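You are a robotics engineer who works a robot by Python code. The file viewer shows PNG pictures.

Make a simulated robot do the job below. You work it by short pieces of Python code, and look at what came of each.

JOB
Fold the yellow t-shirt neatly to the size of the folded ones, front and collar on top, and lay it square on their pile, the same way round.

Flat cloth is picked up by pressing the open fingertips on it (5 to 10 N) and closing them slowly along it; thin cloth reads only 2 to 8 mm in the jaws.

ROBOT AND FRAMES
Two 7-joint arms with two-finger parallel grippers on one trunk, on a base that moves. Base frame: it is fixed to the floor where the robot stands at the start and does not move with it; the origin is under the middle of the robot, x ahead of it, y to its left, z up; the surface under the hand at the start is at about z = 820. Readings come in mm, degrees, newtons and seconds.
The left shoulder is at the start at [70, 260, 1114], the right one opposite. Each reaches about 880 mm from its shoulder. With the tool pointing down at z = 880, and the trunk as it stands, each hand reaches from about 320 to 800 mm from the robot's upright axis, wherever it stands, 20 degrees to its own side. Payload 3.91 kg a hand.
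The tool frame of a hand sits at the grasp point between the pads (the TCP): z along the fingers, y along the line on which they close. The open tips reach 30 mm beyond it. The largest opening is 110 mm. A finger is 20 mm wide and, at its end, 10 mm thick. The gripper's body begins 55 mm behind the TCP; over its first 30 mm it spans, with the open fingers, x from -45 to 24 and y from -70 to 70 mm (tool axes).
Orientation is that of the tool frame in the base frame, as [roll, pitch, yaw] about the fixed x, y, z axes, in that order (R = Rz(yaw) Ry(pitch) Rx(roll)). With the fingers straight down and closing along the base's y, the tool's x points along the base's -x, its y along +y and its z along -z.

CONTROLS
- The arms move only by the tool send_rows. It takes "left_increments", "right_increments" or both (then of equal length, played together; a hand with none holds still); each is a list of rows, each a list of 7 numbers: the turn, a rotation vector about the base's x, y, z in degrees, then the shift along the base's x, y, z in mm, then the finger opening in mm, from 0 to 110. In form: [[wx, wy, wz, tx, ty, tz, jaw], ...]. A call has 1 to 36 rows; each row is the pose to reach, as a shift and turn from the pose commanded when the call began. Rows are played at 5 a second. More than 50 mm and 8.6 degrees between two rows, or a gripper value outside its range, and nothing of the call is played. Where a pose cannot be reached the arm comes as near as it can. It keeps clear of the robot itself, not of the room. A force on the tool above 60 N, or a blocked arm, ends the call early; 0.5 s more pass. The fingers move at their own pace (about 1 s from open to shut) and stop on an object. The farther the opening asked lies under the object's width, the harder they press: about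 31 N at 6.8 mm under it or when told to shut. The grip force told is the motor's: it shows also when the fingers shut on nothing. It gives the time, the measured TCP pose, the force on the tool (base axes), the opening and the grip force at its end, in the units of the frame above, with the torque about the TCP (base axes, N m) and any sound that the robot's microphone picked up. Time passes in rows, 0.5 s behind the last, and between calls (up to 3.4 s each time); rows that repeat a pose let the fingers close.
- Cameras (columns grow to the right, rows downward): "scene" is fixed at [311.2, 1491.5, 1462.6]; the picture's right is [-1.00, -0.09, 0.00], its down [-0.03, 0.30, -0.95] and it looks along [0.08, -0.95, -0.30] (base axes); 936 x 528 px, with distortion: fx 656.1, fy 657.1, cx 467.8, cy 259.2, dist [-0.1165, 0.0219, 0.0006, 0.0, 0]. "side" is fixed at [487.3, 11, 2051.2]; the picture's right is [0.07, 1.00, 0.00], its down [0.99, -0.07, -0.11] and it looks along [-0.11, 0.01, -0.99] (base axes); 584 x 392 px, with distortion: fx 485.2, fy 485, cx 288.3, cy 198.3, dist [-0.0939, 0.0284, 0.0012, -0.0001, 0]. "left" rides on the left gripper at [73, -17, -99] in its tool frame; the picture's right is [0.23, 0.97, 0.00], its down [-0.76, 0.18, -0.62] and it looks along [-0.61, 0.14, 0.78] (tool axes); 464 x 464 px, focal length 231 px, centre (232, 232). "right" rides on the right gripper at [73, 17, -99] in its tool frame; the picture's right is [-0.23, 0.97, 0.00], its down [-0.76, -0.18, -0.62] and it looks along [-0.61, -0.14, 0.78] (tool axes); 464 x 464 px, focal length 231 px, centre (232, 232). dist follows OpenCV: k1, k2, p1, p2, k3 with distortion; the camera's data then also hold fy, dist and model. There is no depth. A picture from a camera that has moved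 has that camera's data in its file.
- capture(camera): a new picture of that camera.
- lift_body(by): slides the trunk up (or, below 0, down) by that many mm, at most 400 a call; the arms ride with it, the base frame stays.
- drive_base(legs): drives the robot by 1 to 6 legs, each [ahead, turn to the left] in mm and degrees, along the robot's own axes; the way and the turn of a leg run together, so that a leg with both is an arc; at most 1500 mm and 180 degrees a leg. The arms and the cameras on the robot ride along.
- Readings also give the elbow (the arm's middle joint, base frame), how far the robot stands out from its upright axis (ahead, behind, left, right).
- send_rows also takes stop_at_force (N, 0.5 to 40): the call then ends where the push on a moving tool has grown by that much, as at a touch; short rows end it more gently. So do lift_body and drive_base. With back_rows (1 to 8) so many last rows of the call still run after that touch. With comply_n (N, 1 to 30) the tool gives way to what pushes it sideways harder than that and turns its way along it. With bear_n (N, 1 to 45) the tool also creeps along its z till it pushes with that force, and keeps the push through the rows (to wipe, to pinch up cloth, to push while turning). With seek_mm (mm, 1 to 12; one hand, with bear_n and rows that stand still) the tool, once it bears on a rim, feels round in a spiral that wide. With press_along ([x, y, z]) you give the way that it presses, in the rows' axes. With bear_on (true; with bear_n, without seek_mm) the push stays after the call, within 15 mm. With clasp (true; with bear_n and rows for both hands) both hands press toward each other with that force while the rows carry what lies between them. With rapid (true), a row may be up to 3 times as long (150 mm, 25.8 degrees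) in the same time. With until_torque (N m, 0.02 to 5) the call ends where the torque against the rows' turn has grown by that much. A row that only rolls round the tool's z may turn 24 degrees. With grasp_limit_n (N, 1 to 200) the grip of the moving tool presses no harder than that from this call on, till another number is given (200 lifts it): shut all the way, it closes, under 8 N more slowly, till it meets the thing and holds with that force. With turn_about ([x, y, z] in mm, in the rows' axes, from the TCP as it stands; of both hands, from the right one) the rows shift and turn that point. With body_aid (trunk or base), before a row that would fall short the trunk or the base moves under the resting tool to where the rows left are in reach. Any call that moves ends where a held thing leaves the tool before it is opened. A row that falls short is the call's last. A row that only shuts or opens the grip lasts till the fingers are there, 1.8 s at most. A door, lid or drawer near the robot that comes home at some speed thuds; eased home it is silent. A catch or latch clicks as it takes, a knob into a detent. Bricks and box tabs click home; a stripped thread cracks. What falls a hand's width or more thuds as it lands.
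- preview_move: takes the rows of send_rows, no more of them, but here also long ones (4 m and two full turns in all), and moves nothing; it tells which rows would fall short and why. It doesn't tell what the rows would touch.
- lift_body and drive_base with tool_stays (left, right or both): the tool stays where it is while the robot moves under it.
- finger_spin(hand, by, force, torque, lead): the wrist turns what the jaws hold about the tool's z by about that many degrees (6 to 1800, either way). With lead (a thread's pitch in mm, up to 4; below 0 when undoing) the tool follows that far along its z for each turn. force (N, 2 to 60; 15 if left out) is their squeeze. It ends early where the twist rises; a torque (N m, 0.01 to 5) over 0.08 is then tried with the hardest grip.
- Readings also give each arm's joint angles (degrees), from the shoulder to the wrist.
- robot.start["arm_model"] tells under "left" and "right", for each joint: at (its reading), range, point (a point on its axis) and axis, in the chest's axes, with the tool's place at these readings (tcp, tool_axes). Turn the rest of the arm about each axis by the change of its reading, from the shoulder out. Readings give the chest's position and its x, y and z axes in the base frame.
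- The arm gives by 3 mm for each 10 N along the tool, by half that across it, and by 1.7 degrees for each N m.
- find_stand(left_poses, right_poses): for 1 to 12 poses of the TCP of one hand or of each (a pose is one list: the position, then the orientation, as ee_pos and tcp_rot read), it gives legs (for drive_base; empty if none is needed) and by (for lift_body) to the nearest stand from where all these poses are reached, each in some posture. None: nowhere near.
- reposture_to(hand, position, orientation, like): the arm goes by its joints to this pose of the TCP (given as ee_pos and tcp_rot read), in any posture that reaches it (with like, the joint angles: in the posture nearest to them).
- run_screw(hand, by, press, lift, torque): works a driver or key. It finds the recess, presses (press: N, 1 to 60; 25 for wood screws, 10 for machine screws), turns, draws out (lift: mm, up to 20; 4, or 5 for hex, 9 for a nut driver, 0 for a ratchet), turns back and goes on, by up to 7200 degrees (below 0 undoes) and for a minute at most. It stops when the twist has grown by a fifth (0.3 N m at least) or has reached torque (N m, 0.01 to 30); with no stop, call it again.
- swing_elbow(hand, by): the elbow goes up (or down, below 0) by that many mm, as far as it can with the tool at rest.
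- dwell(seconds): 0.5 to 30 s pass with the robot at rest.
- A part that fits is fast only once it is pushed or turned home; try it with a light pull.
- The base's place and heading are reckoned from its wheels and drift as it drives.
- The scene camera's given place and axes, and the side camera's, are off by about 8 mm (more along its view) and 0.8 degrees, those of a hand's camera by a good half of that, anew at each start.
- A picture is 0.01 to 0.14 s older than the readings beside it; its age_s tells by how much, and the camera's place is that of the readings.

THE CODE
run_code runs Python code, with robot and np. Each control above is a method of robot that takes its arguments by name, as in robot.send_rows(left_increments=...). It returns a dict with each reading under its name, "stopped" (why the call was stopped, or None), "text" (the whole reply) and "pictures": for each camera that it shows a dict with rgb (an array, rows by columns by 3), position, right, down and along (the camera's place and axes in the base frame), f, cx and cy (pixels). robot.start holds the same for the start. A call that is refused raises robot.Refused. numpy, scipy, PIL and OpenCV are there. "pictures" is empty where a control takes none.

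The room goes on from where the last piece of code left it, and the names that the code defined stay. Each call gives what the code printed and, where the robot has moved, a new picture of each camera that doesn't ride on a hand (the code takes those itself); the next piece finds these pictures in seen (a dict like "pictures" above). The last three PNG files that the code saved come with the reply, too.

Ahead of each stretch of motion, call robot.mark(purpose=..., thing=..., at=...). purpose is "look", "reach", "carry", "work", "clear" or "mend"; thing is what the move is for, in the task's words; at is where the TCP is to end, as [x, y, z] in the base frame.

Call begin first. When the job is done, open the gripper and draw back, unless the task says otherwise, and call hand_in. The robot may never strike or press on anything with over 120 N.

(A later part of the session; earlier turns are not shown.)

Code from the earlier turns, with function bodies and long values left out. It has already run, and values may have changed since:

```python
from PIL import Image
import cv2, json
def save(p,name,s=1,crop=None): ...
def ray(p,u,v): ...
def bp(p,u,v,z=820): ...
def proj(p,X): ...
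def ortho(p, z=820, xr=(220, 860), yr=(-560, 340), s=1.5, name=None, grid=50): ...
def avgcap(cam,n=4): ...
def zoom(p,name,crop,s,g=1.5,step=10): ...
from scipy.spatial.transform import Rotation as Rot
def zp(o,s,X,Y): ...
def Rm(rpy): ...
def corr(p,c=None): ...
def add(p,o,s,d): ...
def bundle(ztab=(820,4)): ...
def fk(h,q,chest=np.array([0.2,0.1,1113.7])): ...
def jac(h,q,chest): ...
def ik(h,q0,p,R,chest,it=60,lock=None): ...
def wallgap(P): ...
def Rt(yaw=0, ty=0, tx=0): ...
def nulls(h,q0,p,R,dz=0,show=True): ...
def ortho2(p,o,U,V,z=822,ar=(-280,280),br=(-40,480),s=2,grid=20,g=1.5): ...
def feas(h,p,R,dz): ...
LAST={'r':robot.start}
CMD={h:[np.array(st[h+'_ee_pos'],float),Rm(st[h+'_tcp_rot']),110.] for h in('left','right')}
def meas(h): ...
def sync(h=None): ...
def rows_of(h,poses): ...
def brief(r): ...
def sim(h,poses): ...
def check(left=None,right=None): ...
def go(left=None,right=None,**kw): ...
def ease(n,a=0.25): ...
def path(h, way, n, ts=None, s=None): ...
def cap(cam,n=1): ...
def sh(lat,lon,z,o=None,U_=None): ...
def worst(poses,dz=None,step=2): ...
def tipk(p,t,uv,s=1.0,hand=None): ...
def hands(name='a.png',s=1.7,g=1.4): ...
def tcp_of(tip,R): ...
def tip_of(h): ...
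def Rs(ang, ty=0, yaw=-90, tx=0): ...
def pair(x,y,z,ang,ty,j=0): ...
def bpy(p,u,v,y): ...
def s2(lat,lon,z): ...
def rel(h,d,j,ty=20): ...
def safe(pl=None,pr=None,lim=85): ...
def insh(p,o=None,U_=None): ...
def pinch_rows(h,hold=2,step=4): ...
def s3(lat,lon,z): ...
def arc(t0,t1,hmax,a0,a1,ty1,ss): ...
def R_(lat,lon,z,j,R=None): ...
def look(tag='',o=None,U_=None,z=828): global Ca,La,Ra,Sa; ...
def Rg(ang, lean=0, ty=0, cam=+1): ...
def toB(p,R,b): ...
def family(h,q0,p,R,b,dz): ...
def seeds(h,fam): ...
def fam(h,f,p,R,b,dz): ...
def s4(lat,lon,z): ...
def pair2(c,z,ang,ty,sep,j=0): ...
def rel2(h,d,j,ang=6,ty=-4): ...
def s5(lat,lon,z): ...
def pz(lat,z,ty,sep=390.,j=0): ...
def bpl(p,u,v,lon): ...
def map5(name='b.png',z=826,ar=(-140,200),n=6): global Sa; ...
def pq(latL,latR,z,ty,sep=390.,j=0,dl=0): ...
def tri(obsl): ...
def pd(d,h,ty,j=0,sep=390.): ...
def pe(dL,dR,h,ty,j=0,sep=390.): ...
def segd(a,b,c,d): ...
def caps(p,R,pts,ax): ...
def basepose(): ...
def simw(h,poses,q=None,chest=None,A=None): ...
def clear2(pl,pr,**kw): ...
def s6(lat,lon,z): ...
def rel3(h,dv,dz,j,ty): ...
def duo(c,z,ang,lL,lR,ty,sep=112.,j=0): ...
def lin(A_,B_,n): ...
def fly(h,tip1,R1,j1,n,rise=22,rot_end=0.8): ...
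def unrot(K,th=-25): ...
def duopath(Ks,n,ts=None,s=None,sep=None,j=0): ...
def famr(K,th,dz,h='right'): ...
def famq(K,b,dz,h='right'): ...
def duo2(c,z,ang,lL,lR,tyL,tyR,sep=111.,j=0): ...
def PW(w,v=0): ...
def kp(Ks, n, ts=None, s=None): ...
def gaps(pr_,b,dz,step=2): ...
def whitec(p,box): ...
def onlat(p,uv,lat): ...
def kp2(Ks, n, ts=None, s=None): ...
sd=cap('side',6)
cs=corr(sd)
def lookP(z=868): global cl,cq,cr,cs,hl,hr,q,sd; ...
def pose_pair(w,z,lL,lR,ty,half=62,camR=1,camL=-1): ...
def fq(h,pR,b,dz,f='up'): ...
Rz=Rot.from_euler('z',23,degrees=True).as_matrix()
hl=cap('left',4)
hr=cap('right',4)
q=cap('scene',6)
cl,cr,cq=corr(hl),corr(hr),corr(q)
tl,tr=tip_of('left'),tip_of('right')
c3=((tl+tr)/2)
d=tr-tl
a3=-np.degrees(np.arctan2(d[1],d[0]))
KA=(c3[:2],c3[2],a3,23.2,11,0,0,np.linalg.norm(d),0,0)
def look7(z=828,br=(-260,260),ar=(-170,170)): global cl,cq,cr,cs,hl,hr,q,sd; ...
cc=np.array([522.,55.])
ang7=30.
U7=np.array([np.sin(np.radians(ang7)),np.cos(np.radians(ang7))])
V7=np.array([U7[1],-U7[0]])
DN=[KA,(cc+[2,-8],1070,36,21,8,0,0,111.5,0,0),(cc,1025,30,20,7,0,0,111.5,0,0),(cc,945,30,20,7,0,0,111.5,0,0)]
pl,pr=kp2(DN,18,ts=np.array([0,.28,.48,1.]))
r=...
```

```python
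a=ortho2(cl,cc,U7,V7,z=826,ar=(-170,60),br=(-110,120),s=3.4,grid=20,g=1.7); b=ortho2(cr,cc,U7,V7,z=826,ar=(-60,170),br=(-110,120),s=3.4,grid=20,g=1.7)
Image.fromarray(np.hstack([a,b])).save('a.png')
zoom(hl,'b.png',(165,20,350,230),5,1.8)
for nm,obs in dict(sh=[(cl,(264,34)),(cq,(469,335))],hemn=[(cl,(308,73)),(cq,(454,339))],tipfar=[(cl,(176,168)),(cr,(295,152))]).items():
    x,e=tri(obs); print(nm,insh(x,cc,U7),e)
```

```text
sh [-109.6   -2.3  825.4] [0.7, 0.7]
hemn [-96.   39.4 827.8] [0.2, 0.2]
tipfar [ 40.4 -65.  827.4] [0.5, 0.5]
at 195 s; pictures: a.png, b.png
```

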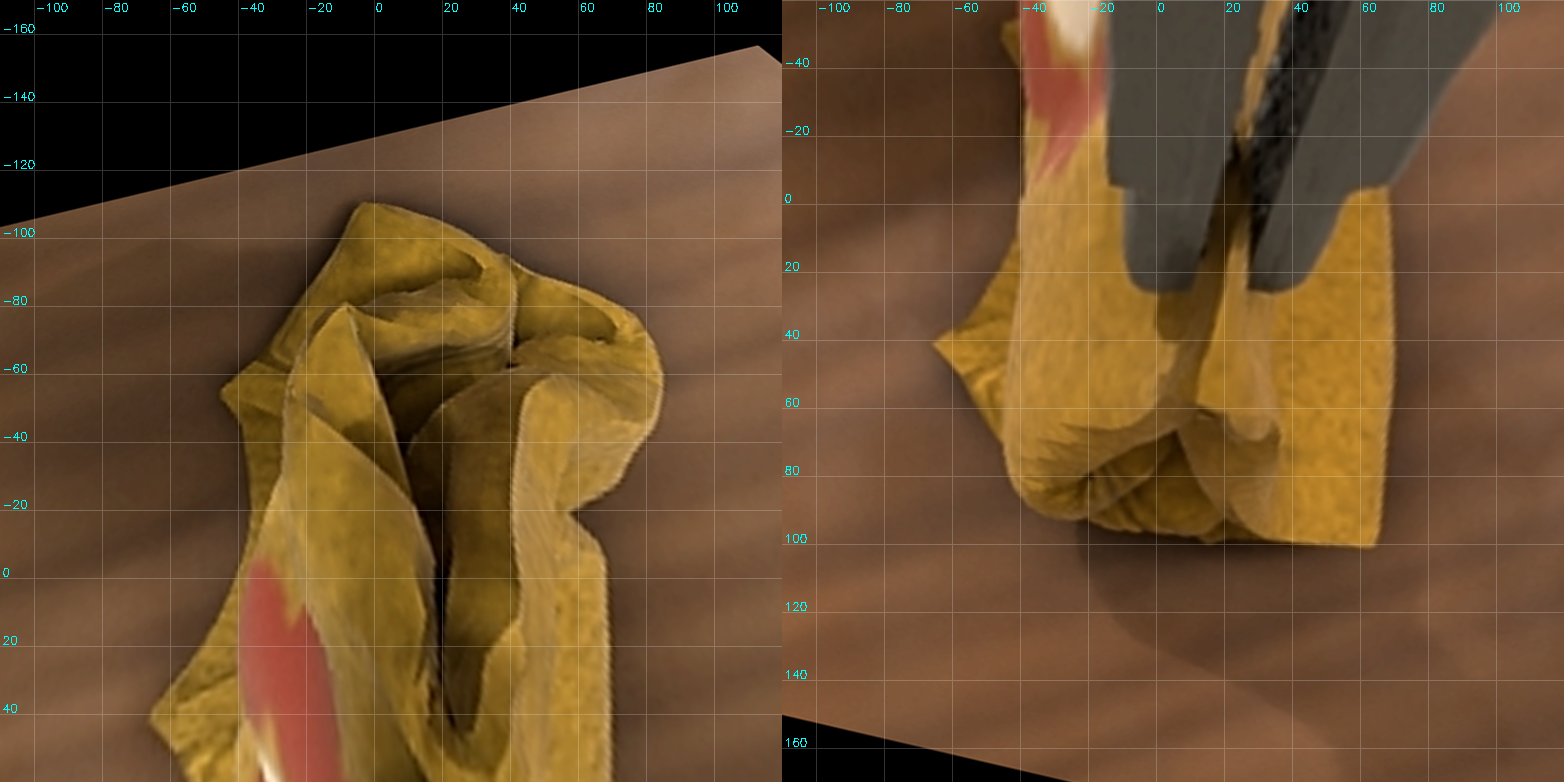

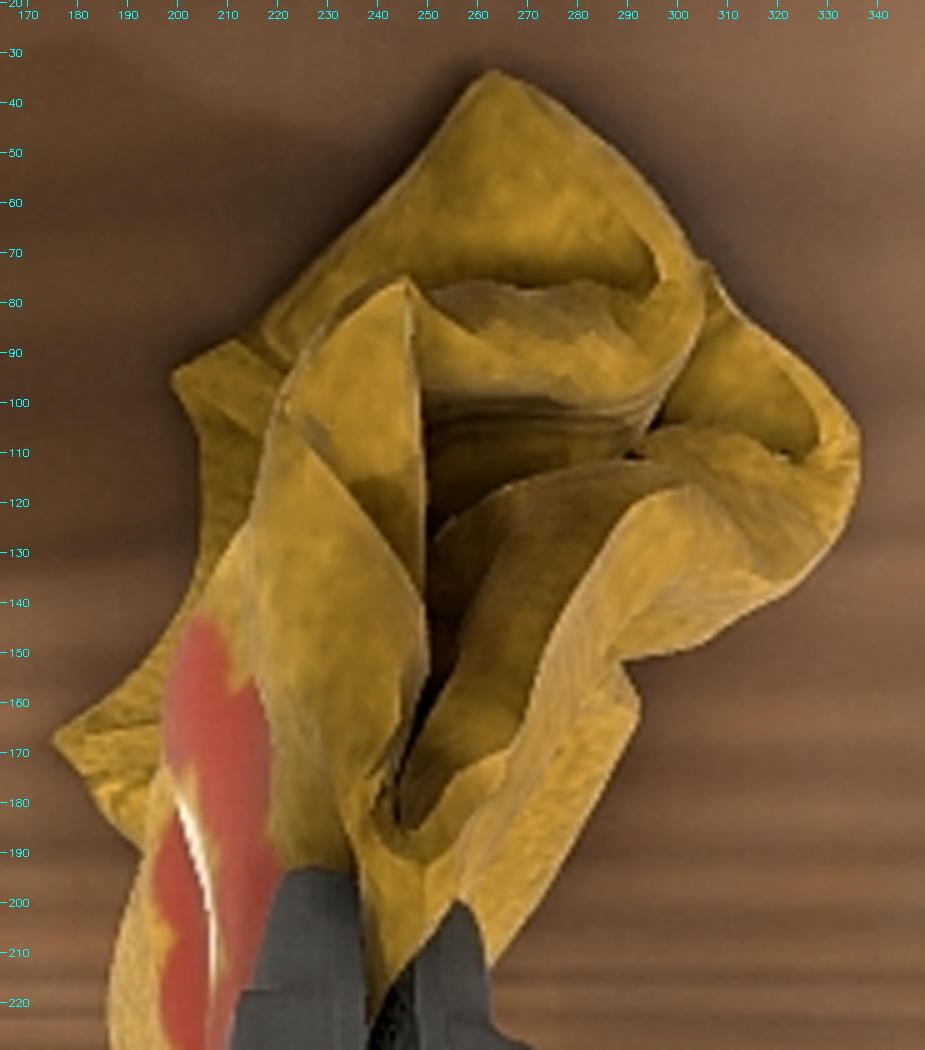

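```python
def P7(u,v=0): return cc+u*U7+v*V7
for e_ang,e_v,ty in((30,0,-10),(33,0,-5),(35,-5,0),(30,0,10)):
    OV=[DN[-1],(P7(50,0),932,30+(e_ang-30)*.3,20,7,ty*.4,ty*.4,111.5,0,0),(P7(98,e_v*.7),897,30+(e_ang-30)*.7,20,7,ty*.8,ty*.8,111.5,0,0),(P7(130,e_v),860,e_ang,20,7,ty,ty,111.5,0,0)]
    pl,pr=kp2(OV,10); print(e_ang,e_v,ty); clear2(pl,pr)
    print(robot.preview_move(left_increments=rows_of('left',pl),right_increments=rows_of('right',pr))['text'][:200])
```

```text
30 0 -10
arm-arm (15, 1, 'j5', 'j5') wall (115, 9, 'upper') ik 0 356 
 qL [  86.   40. -110.  105.  -47.  -11.  122.] qR [  95.  -23. -140.   54.  -69.   50.   17.]
right hand would fall short: row 4, 5, 6, 7, 8, 9, 10 (row 4: joint 2 at its end (1 is at the shoulder); short by 21.0 mm and 2.0 degrees; no clear posture reaches the last pose from here; with body_a
33 0 -5
arm-arm (14, 2, 'j5', 'j5') wall (115, 9, 'upper') ik 0 278 
 qL [  87.   38. -111.  106.  -49.  -15.  121.] qR [  96.  -23. -137.   55.  -66.   46.   23.]
right hand would fall short: row 4, 5, 6, 7, 8, 9, 10 (row 4: joint 2 at its end (1 is at the shoulder); short by 13.0 mm and 1.0 degrees; no clear posture reaches the last pose from here; it does wit
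35 -5 0
arm-arm (16, 2, 'j5', 'j5') wall (115, 9, 'upper') ik 0 306 
 qL [  88.   37. -112.  109.  -51.  -19.  121.] qR [  91.  -23. -129.   46.  -81.   40.   13.]
right hand would fall short: row 5, 6, 7, 8, 9, 10 (row 5: joint 2 at its end (1 is at the shoulder); short by 20.0 mm and 1.0 degrees; no clear posture reaches the last pose from here; it does with t
30 0 10
arm-arm (14, 4, 'j5', 'j5') wall (115, 9, 'upper') ik 0 211 
 qL [  90.   29. -116.  111.  -60.  -30.  137.] qR [  88.  -23. -129.   40.  -68.   30.   12.]
right hand would fall short: row 7, 8, 9, 10 (row 7: joint 2 at its end (1 is at the shoulder); short by 16.0 mm and 1.0 degrees; no clear posture reaches the last pose from here; it does with the bas
at 195 s; pictures: scene, side
```

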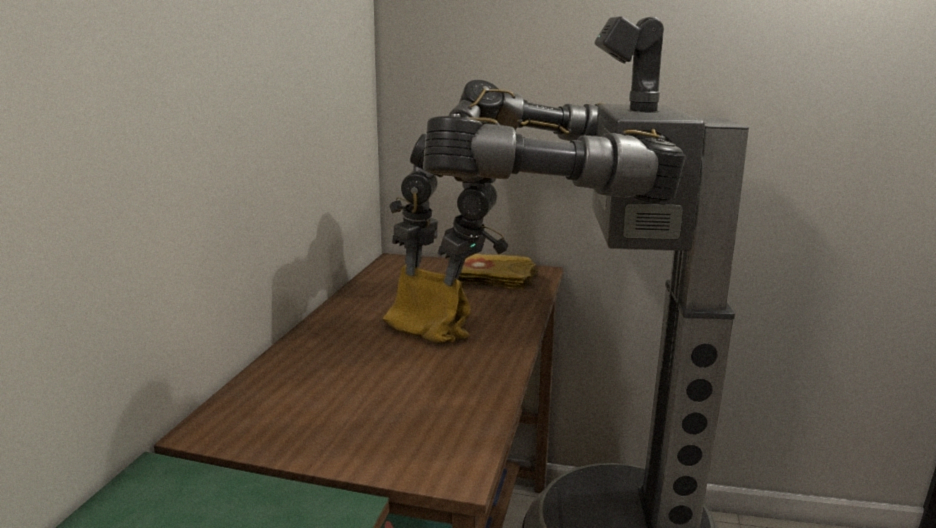

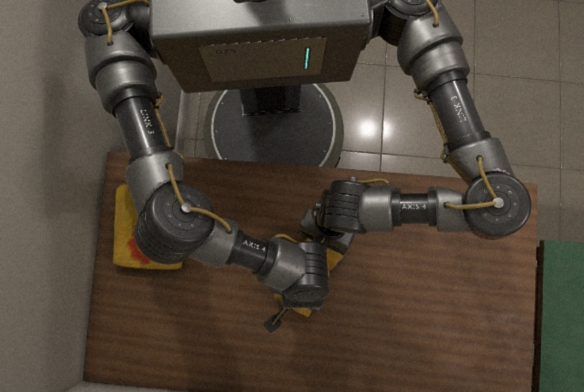

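```python
OV=[DN[-1],(P7(40,0),932,30,20,7,7,7,111.5,0,0),(P7(72,0),908,30,20,7,14,15,111.5,0,0),(P7(90,0),888,30,20,7,17,20,111.5,0,0)]
pl,pr=kp2(OV,8)
rl=[(P7(92,0),888,30,20,7,17,21,111.5,14),(P7(94,0),891,30,20,7,17,22,111.5,28),(P7(94,0),898,30,20,7,17,22,111.5,38),(P7(90,0),912,30,20,7,16,21,111.5,40),(P7(80,0),930,30,20,7,14,18,113,40)]
o=[duo2(*k) for k in rl]; pl+=[a for a,b in o]; pr+=[b for a,b in o]
clear2(pl,pr); print(safe(pl,pr))
```

```text
arm-arm (17, 0, 'j5', 'j5') wall (115, 12, 'upper') ik 0 0 
 qL [ 100.   18. -115.  121.  -73.  -26.  159.] qR [ 100.  -11. -120.   69.  -50.    6.   26.]
left rows 13 max step 20.4 deg 3.0 ik err 0.1 end q [ 100.   18. -115.  121.  -73.  -26.  159.] min gap elbow 815
right rows 13 max step 20.4 deg 3.4 ik err 0.1 end q [ 100.  -11. -120.   69.  -49.    6.   26.] min gap elbow 315
every row is in reach
worst gap 295
True
at 195 s; pictures: scene, side
```

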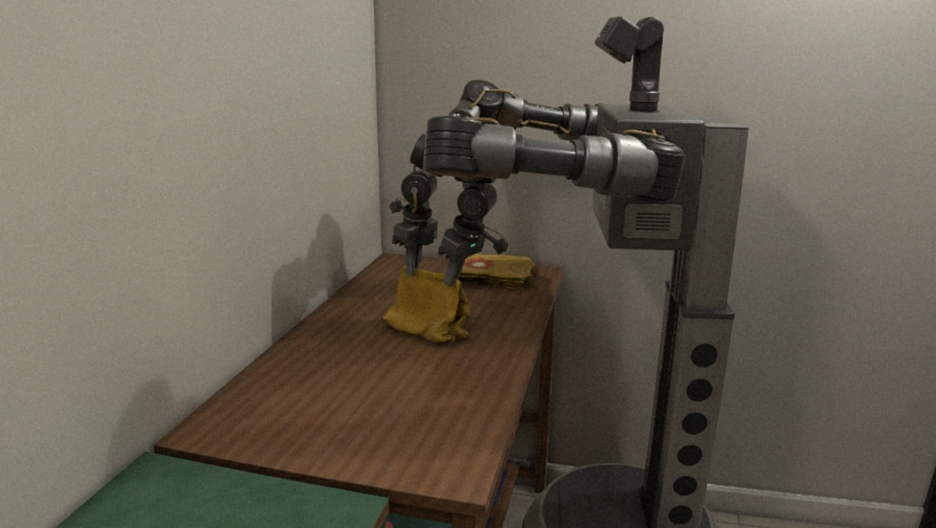

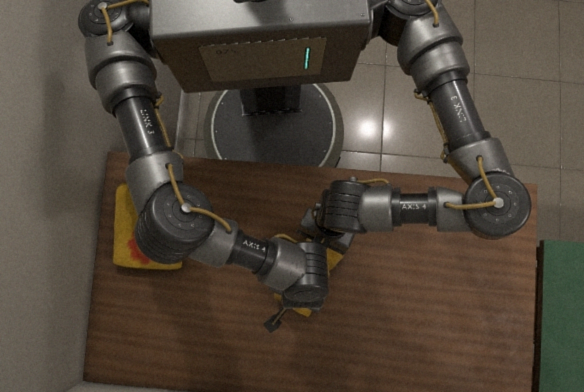

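```python
OV=[DN[-1],(P7(45,0),932,30,20,7,7,8,111.5,0,0),(P7(85,0),905,30,20,7,13,17,111.5,0,0),(P7(115,0),872,30,20,7,16,23,111.5,0,0)]
pl,pr=kp2(OV,10)
clear2(pl,pr)
if safe(pl,pr):
    robot.mark(purpose='mend',thing='yellow t-shirt: lay it down with the shoulders bare',at=[float(x) for x in pr[-1][0]])
    r=go(pl,pr); look7()
    a=ortho2(cl,cc,U7,V7,z=826,ar=(-170,130),br=(-110,200),s=2.5,grid=20,g=1.7); b=ortho2(cr,cc,U7,V7,z=826,ar=(-130,170),br=(-110,200),s=2.5,grid=20,g=1.7)
    Image.fromarray(np.hstack([a,b])).save('a.png')
```

```text
arm-arm (18, 0, 'j5', 'j5') wall (115, 9, 'upper') ik 0 0 
 qL [  93.   21. -118.  114.  -67.  -33.  148.] qR [  91.  -14. -123.   59.  -42.    3.   23.]
left rows 10 max step 16.7 deg 2.5 ik err 0.1 end q [  93.   22. -118.  114.  -67.  -33.  148.] min gap elbow 823
right rows 10 max step 16.5 deg 3.3 ik err 0.1 end q [  91.  -15. -123.   59.  -42.    3.   23.] min gap elbow 328
every row is in reach
worst gap 313
t 198.2 stopped: None
  left [518.3, 179.8, 898.8] [163.1, 19.1, 144.2] F [-0.1, 0.5, -0.5] open 4.2 g 30.6 q [  93.   21. -118.  114.  -68.  -33.  148.] elb [432.0, 374.0, 1253.0]
  right [618.9, 118.1, 900.1] [-156.6, -6.4, -32.8] F [0.0, 0.3, -0.2] open 4.9 g 31.3 q [  91.  -14. -122.   60.  -42.    2.   22.] elb [432.0, -143.0, 1239.0]
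  gap 334 chest [0.4, 0.1, 1249.3] out [660.0, 280.0, 440.0, 330.0]
   left joints allow a turn about the tool's z of : [320.0, -20.0]
   right joints allow a turn about the tool's z of : [230.0, -210.0]
at 198 s; pictures: scene, side, b.png, c.png, a.png
```

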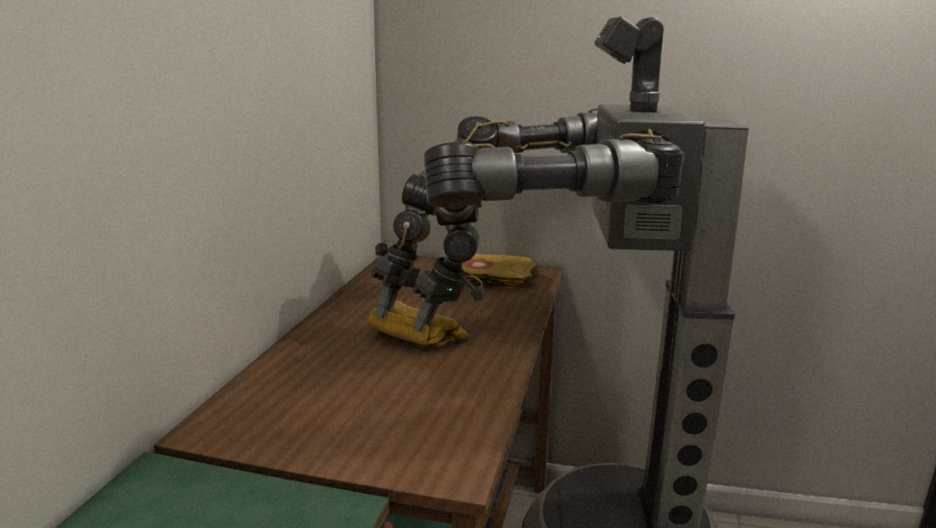

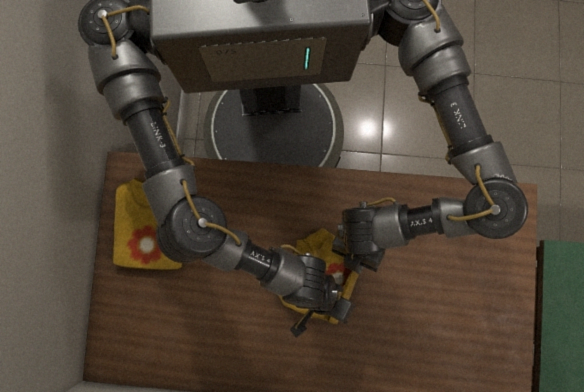

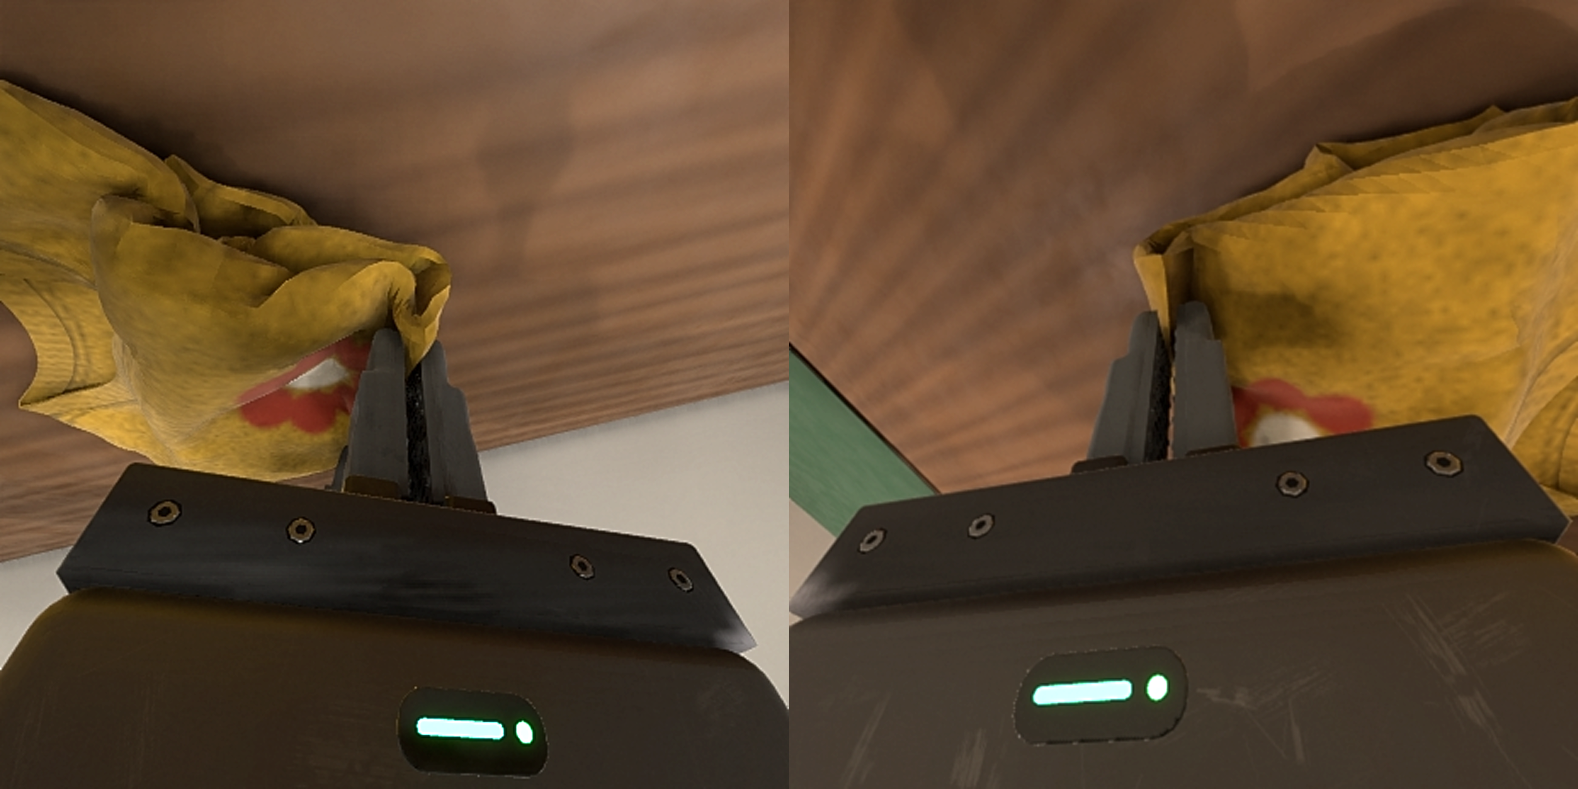

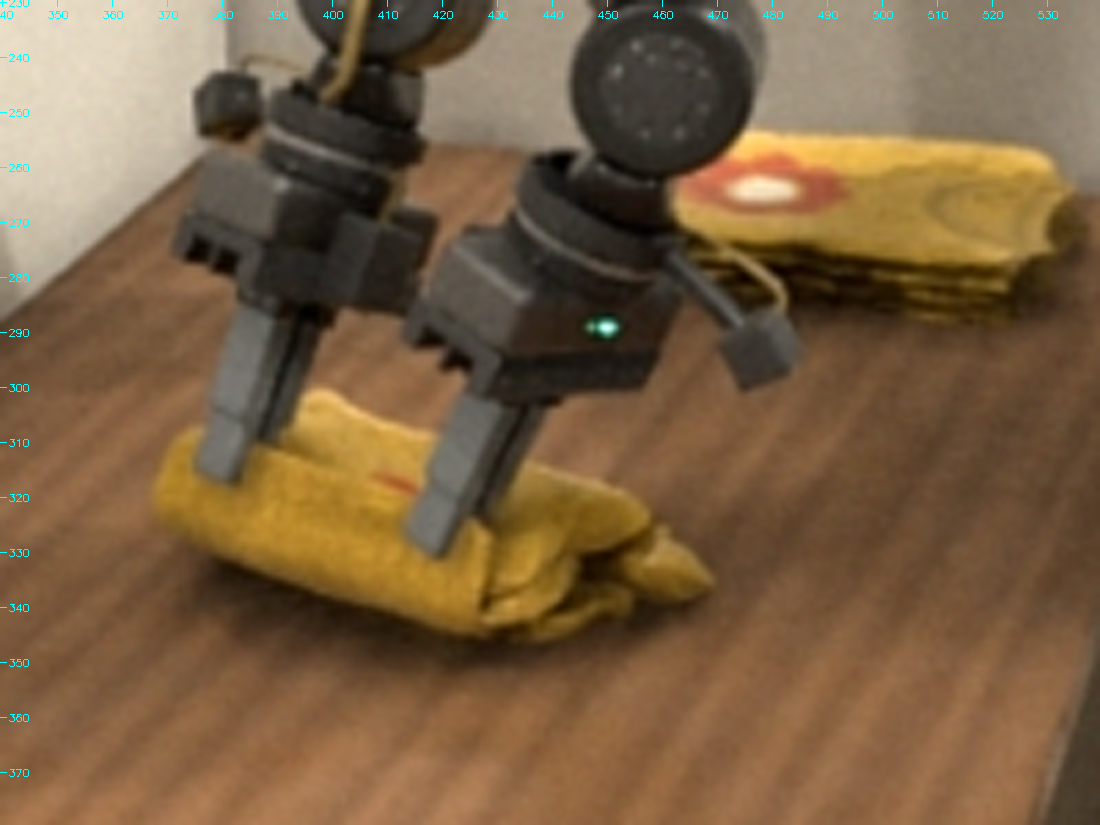

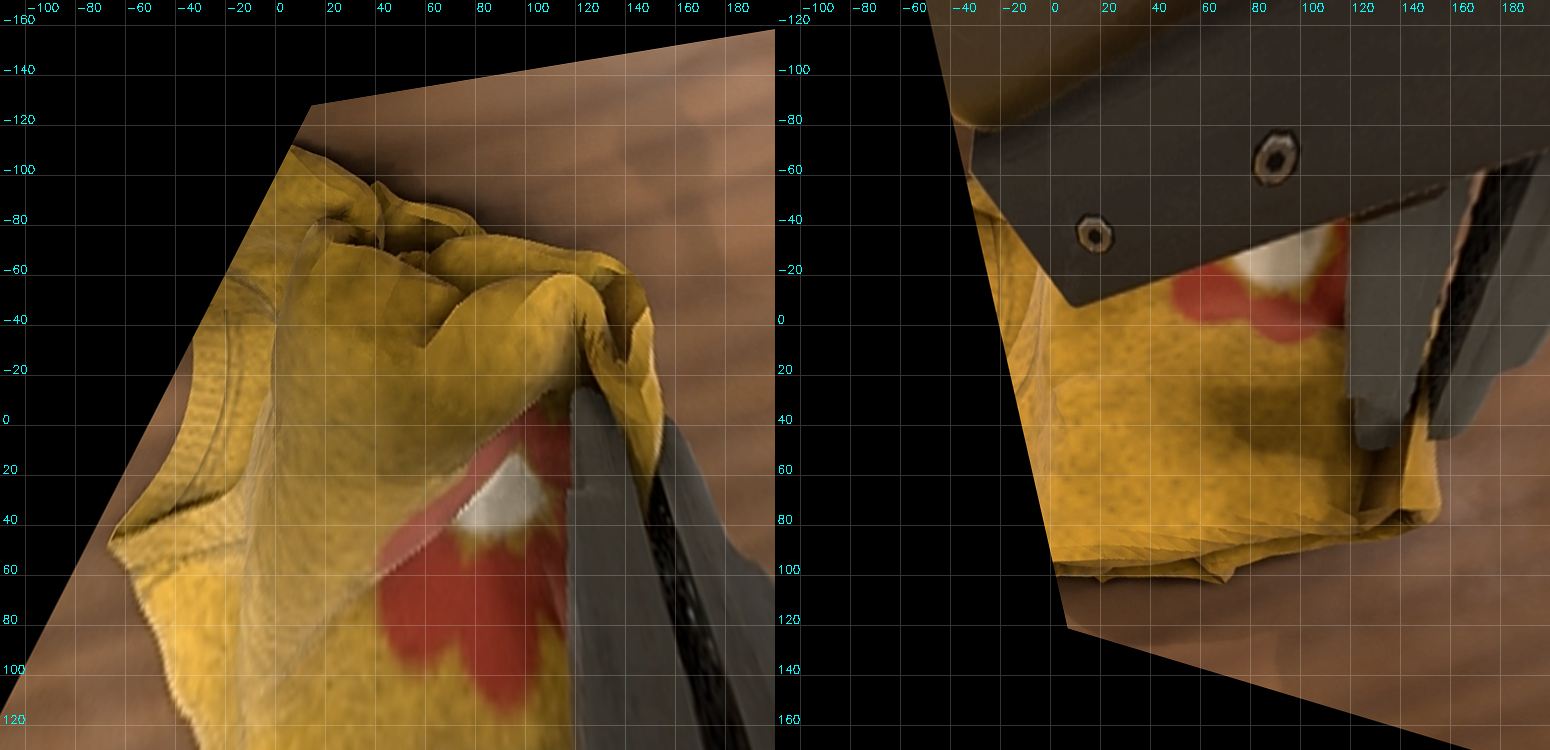

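```python
def HP(h,u,v,z,ang,lean,ty,j):
    R=Rg(ang,lean,ty,-1 if h=='left' else 1); return (tcp_of(np.r_[P7(u,v),z],R),R,j)
pl=[HP('left',*k) for k in[(117,-56,872,30,20,16,0),(121,-56,873,30,20,15,0),(130,-56,874,30,20,13,0),(141,-56,873,30,20,11,0),(151,-56,870,30,20,9,0),(156,-56,867,30,20,8,0),(157,-56,867,30,20,8,14),(158,-56,870,30,20,8,28),(158,-56,878,30,20,8,38),(154,-56,892,30,19,8,40),(142,-57,907,31,18,7,40)]]
pr=[HP('right',*k) for k in[(115,56,872,30,7,23,14),(116,56,875,30,7,23,28),(116,56,882,30,7,23,38),(113,56,895,30,7,22,40),(107,57,910,30,6,21,40),(98,59,920,31,5,19,40),(88,61,925,31,4,17,40),(77,62,928,32,3,15,40),(66,63,929,33,3,13,40),(55,64,929,34,2,12,40),(44,65,928,35,2,10,40)]]
keep={h:list(CMD[h]) for h in CMD}
CMD['left']=list(pl[-1]); CMD['right']=list(pr[-1])
ssx=np.sin(np.linspace(0,1,12)[1:]*np.pi/2)*.6+np.linspace(0,1,12)[1:]*.4
pl+=path('left',[HP('left',55,-64,915,36,13,3,38),HP('left',-34,-70,885,41,9,0,36)],11,s=ssx)
pr+=path('right',[HP('right',-12,64,915,38,0,5,38),HP('right',-60,60,888,41,-2,0,36)],11,s=ssx)
for h in CMD: CMD[h]=keep[h]
clear2(pl,pr)
if safe(pl,pr):
    robot.mark(purpose='mend',thing='yellow t-shirt: let go of the fold and reach for the shoulders',at=[float(x) for x in pr[-1][0]])
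    r=go(pl,pr); look7()
    a=ortho2(cl,cc,U7,V7,z=826,ar=(-150,30),br=(-100,80),s=4.2,grid=10,g=1.7); b=ortho2(cr,cc,U7,V7,z=826,ar=(-30,150),br=(-120,60),s=4.2,grid=10,g=1.7)
    Image.fromarray(np.hstack([a,b])).save('a.png')
```

```text
arm-arm (42, 0, 'body', 'body') wall (115, 21, 'upper') ik 0 0 
 qL [  93.   11. -111.  114.  -66.  -13.  150.] qR [  97.   -1. -119.   79.  -61.   14.   32.]
left rows 22 max step 22.4 deg 2.0 ik err 0.1 end q [  93.   11. -111.  114.  -66.  -13.  150.] min gap elbow 781
right rows 22 max step 16.3 deg 2.3 ik err 0.1 end q [  97.   -1. -119.   78.  -61.   14.   32.] min gap elbow 254
every row is in reach
worst gap 241
t 203.5 stopped: None
  left [440.9, 62.7, 914.4] [179.9, 9.2, 139.0] F [-0.4, 0.2, -0.1] open 35.1 g 0.0 q [  93.   11. -110.  114.  -66.  -13.  150.] elb [446.0, 306.0, 1258.0]
  right [544.6, -28.1, 918.2] [-180.0, 2.0, -41.3] F [0.2, 0.0, 0.2] open 35.4 g 0.1 q [  98.   -1. -119.   79.  -61.   15.   33.] elb [447.0, -226.0, 1282.0]
  gap 254 chest [0.4, -0.1, 1247.2] out [610.0, 280.0, 380.0, 330.0]
   left joints allow a turn about the tool's z of : [330.0, -20.0]
   right joints allow a turn about the tool's z of : [150.0, -220.0]
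at 204 s; pictures: scene, side, b.png, c.png, a.png
```

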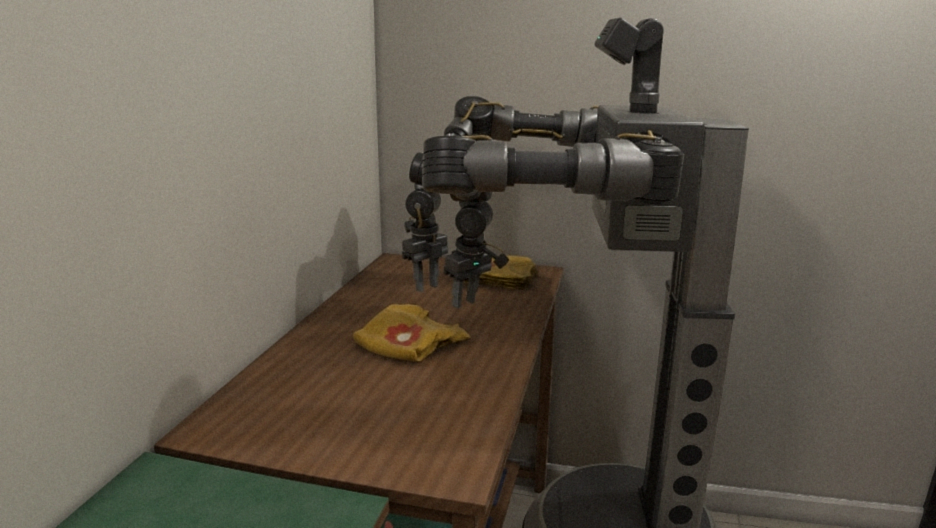

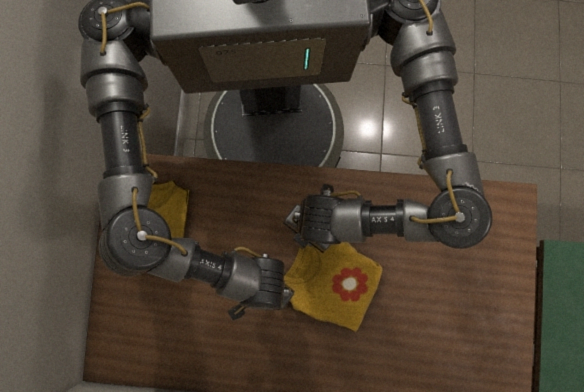

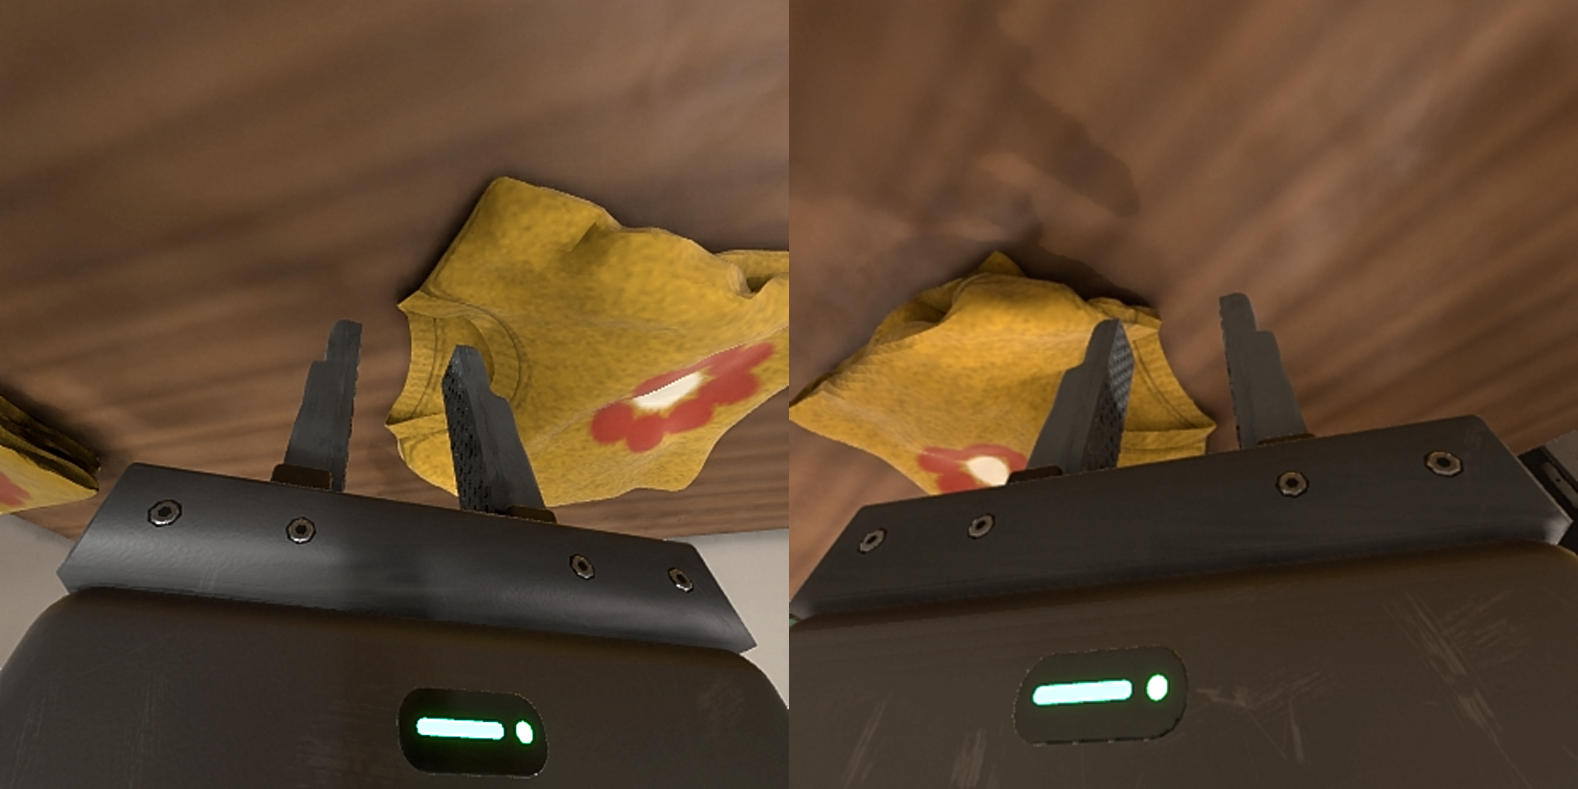

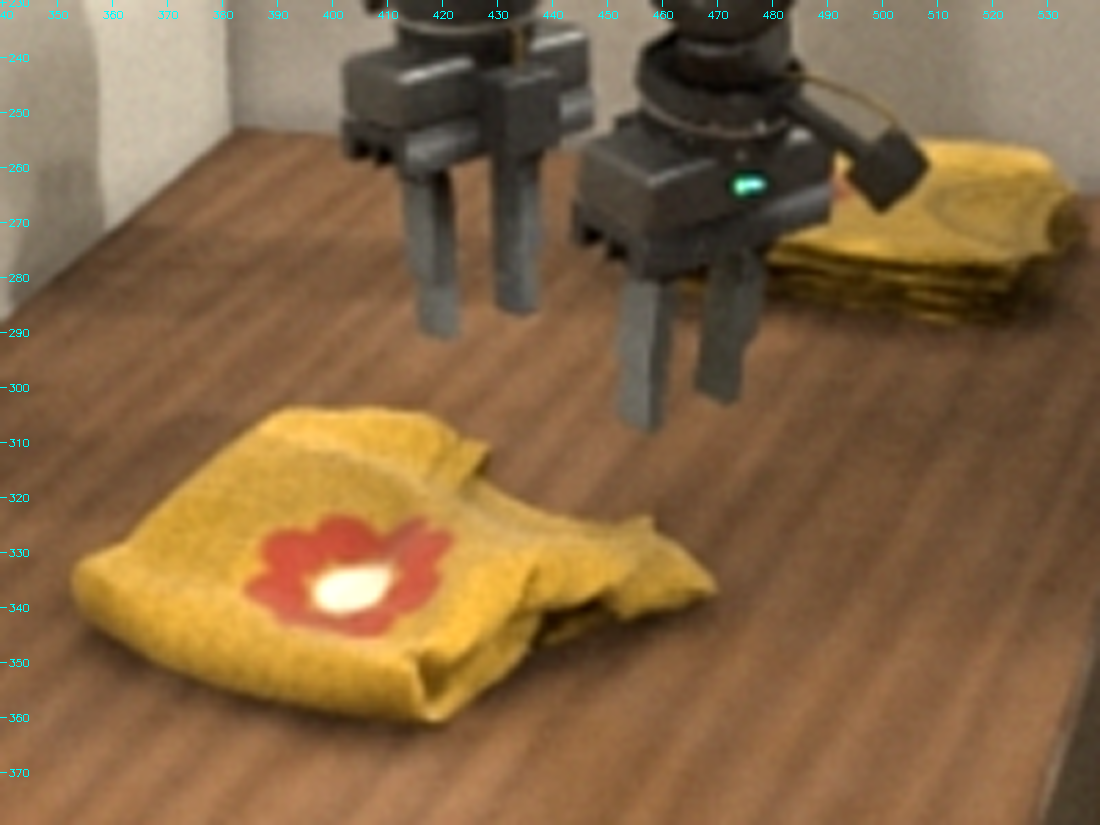

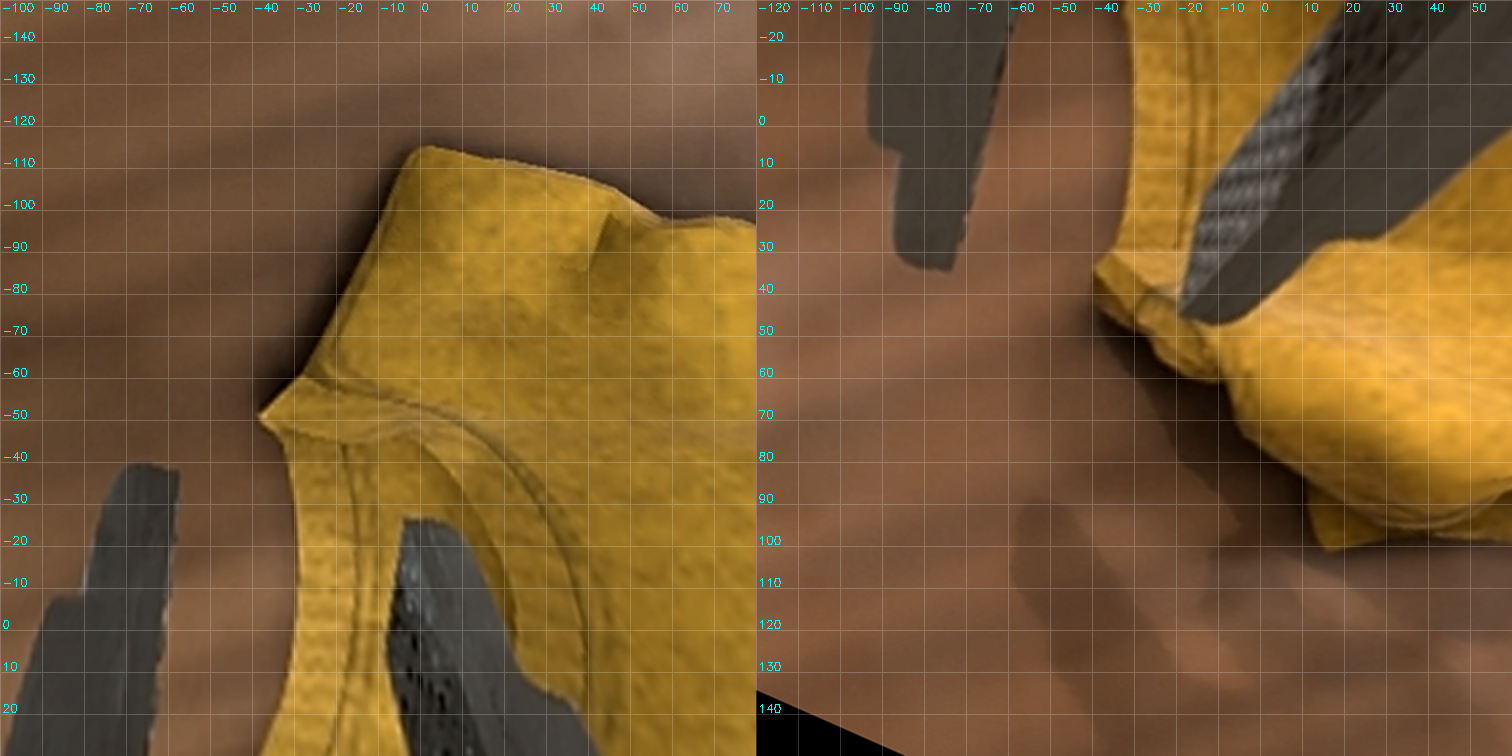

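```python
zoom(hr,'a.png',(40,135,265,285),6,1.7); zoom(hl,'b.png',(215,215,335,305),9,1.7); zoom(sd,'c.png',(275,225,390,335),9,1.9)
for nm,obs in dict(tipfar=[(cl,(227.5,249)),(cr,(218.5,188))],tipnear=[(cl,(234.5,179)),(cr,(251,251))],tipfar2=[(cq,(428,311)),(cr,(218.5,188))]).items():
    x,e=tri(obs); print(nm,insh(x,cc,U7),e)
```

```text
tipfar [ 39.  -41.7 834.6] [0.6, 0.6]
tipnear [-53.6 -38.  829.1] [0.5, 0.5]
tipfar2 [ 41.  -41.9 836.2] [1.5, 1.5]
at 204 s; pictures: a.png, b.png, c.png
```

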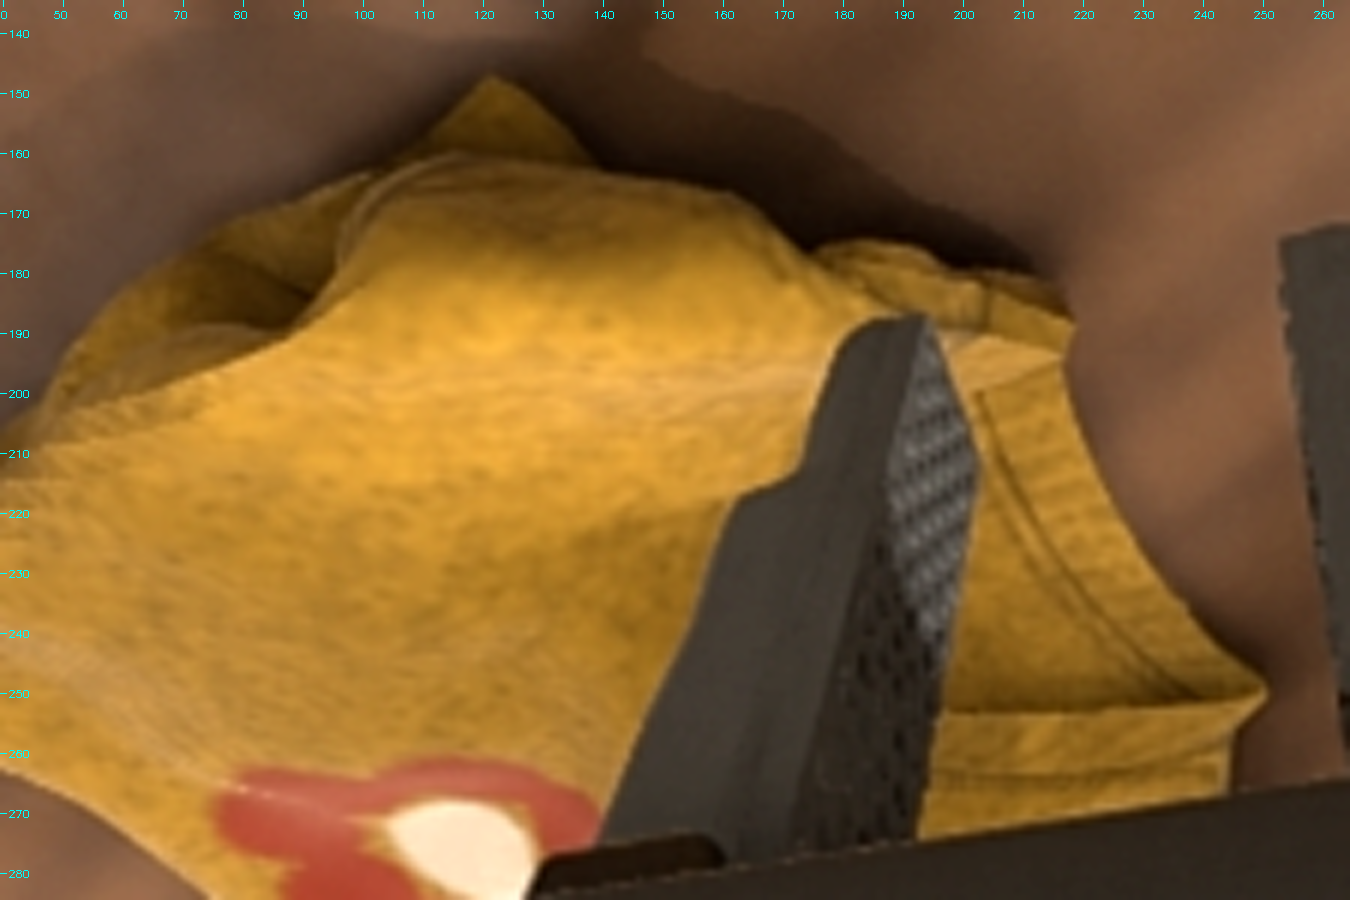

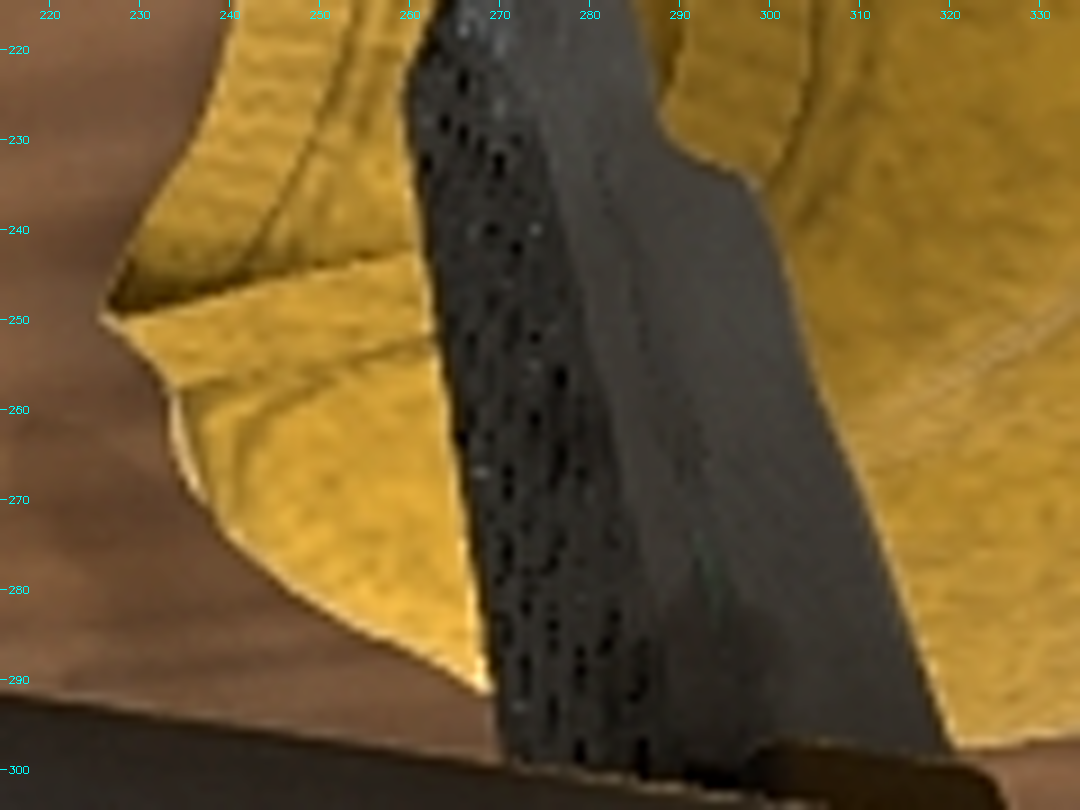

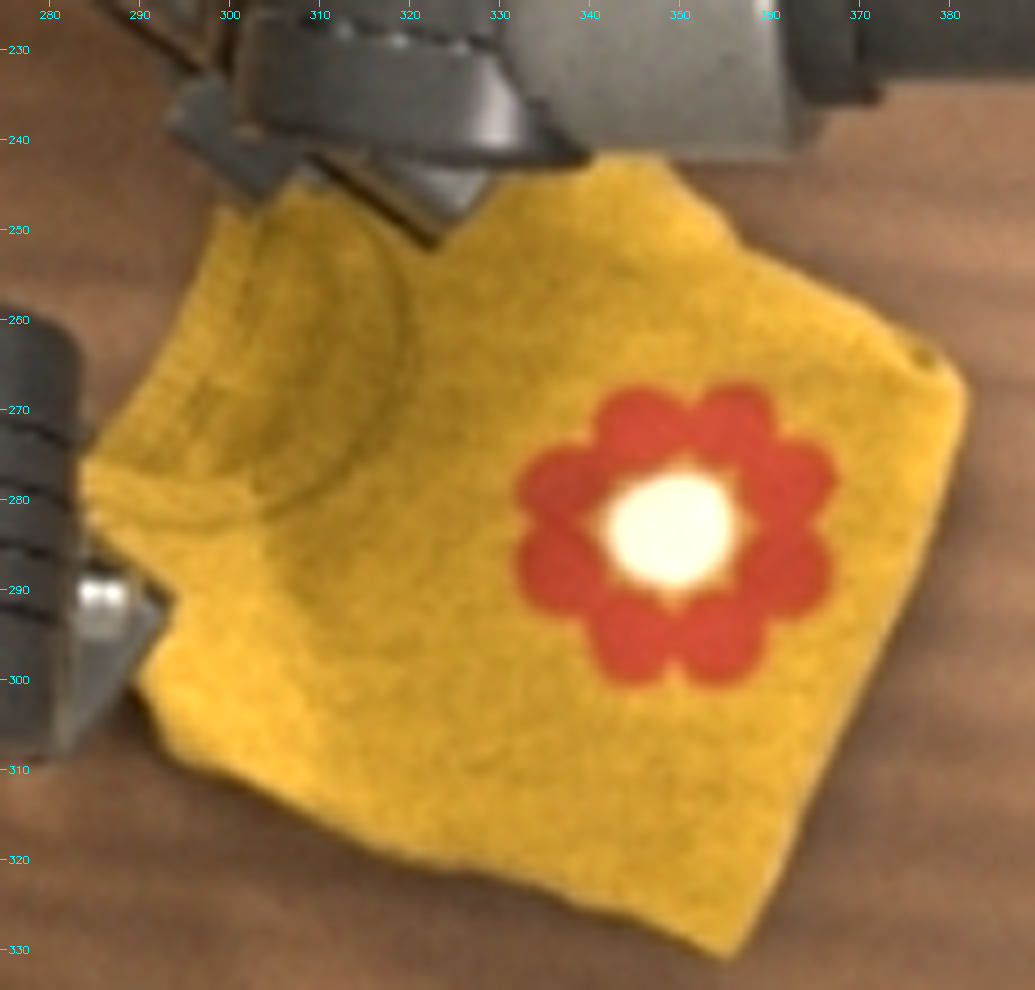

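```python
gl=HP('left',-17,-69,830,31,10,7,36); gr=HP('right',-24,54,831,31,-1,7,38)
pl=path('left',[HP('left',-20,-69,858,33,10,5,36),gl],7); pr=path('right',[HP('right',-34,55,872,34,-1,5,38),gr],7)
clear2(pl,pr)
if safe(pl,pr):
    robot.mark(purpose='mend',thing='yellow t-shirt: pinch both shoulder seams',at=[float(x) for x in gr[0]-[0,0,6]])
    r=go(pl,pr)
    hl=cap('left',3); hr=cap('right',3)
    zoom(hl,'a.png',(150,90,330,260),5.5,1.8); zoom(hr,'b.png',(130,90,310,260),5.5,1.8)
```

```text
arm-arm (28, 5, 'j5', 'j5') wall (114, 0, 'upper') ik 0 0 
 qL [  88.    6. -116.  109.  -69.  -22.  161.] qR [  91.   -3. -123.   74.  -51.    8.   22.]
left rows 7 max step 10.0 deg 3.2 ik err 0.1 end q [  88.    6. -116.  110.  -69.  -22.  161.] min gap elbow 749
right rows 7 max step 13.5 deg 3.6 ik err 0.1 end q [  91.   -4. -123.   74.  -51.    8.   22.] min gap elbow 257
every row is in reach
worst gap 240
t 205.4 stopped: None
  left [447.5, 73.8, 859.1] [173.2, 9.9, 147.5] F [-0.3, 0.5, -0.2] open 35.1 g 0.1 q [  88.    6. -116.  109.  -68.  -22.  160.] elb [448.0, 275.0, 1223.0]
  right [555.1, 4.0, 861.4] [-172.8, 0.9, -30.9] F [0.3, 0.1, -0.1] open 38.5 g 0.1 q [  91.   -3. -122.   74.  -52.    8.   22.] elb [447.0, -212.0, 1240.0]
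  gap 267 chest [0.4, 0.1, 1249.6] out [630.0, 280.0, 350.0, 320.0]
   left joints allow a turn about the tool's z of : [340.0, -10.0]
   right joints allow a turn about the tool's z of : [170.0, -210.0]
at 205 s; pictures: scene, side, a.png, b.png
```

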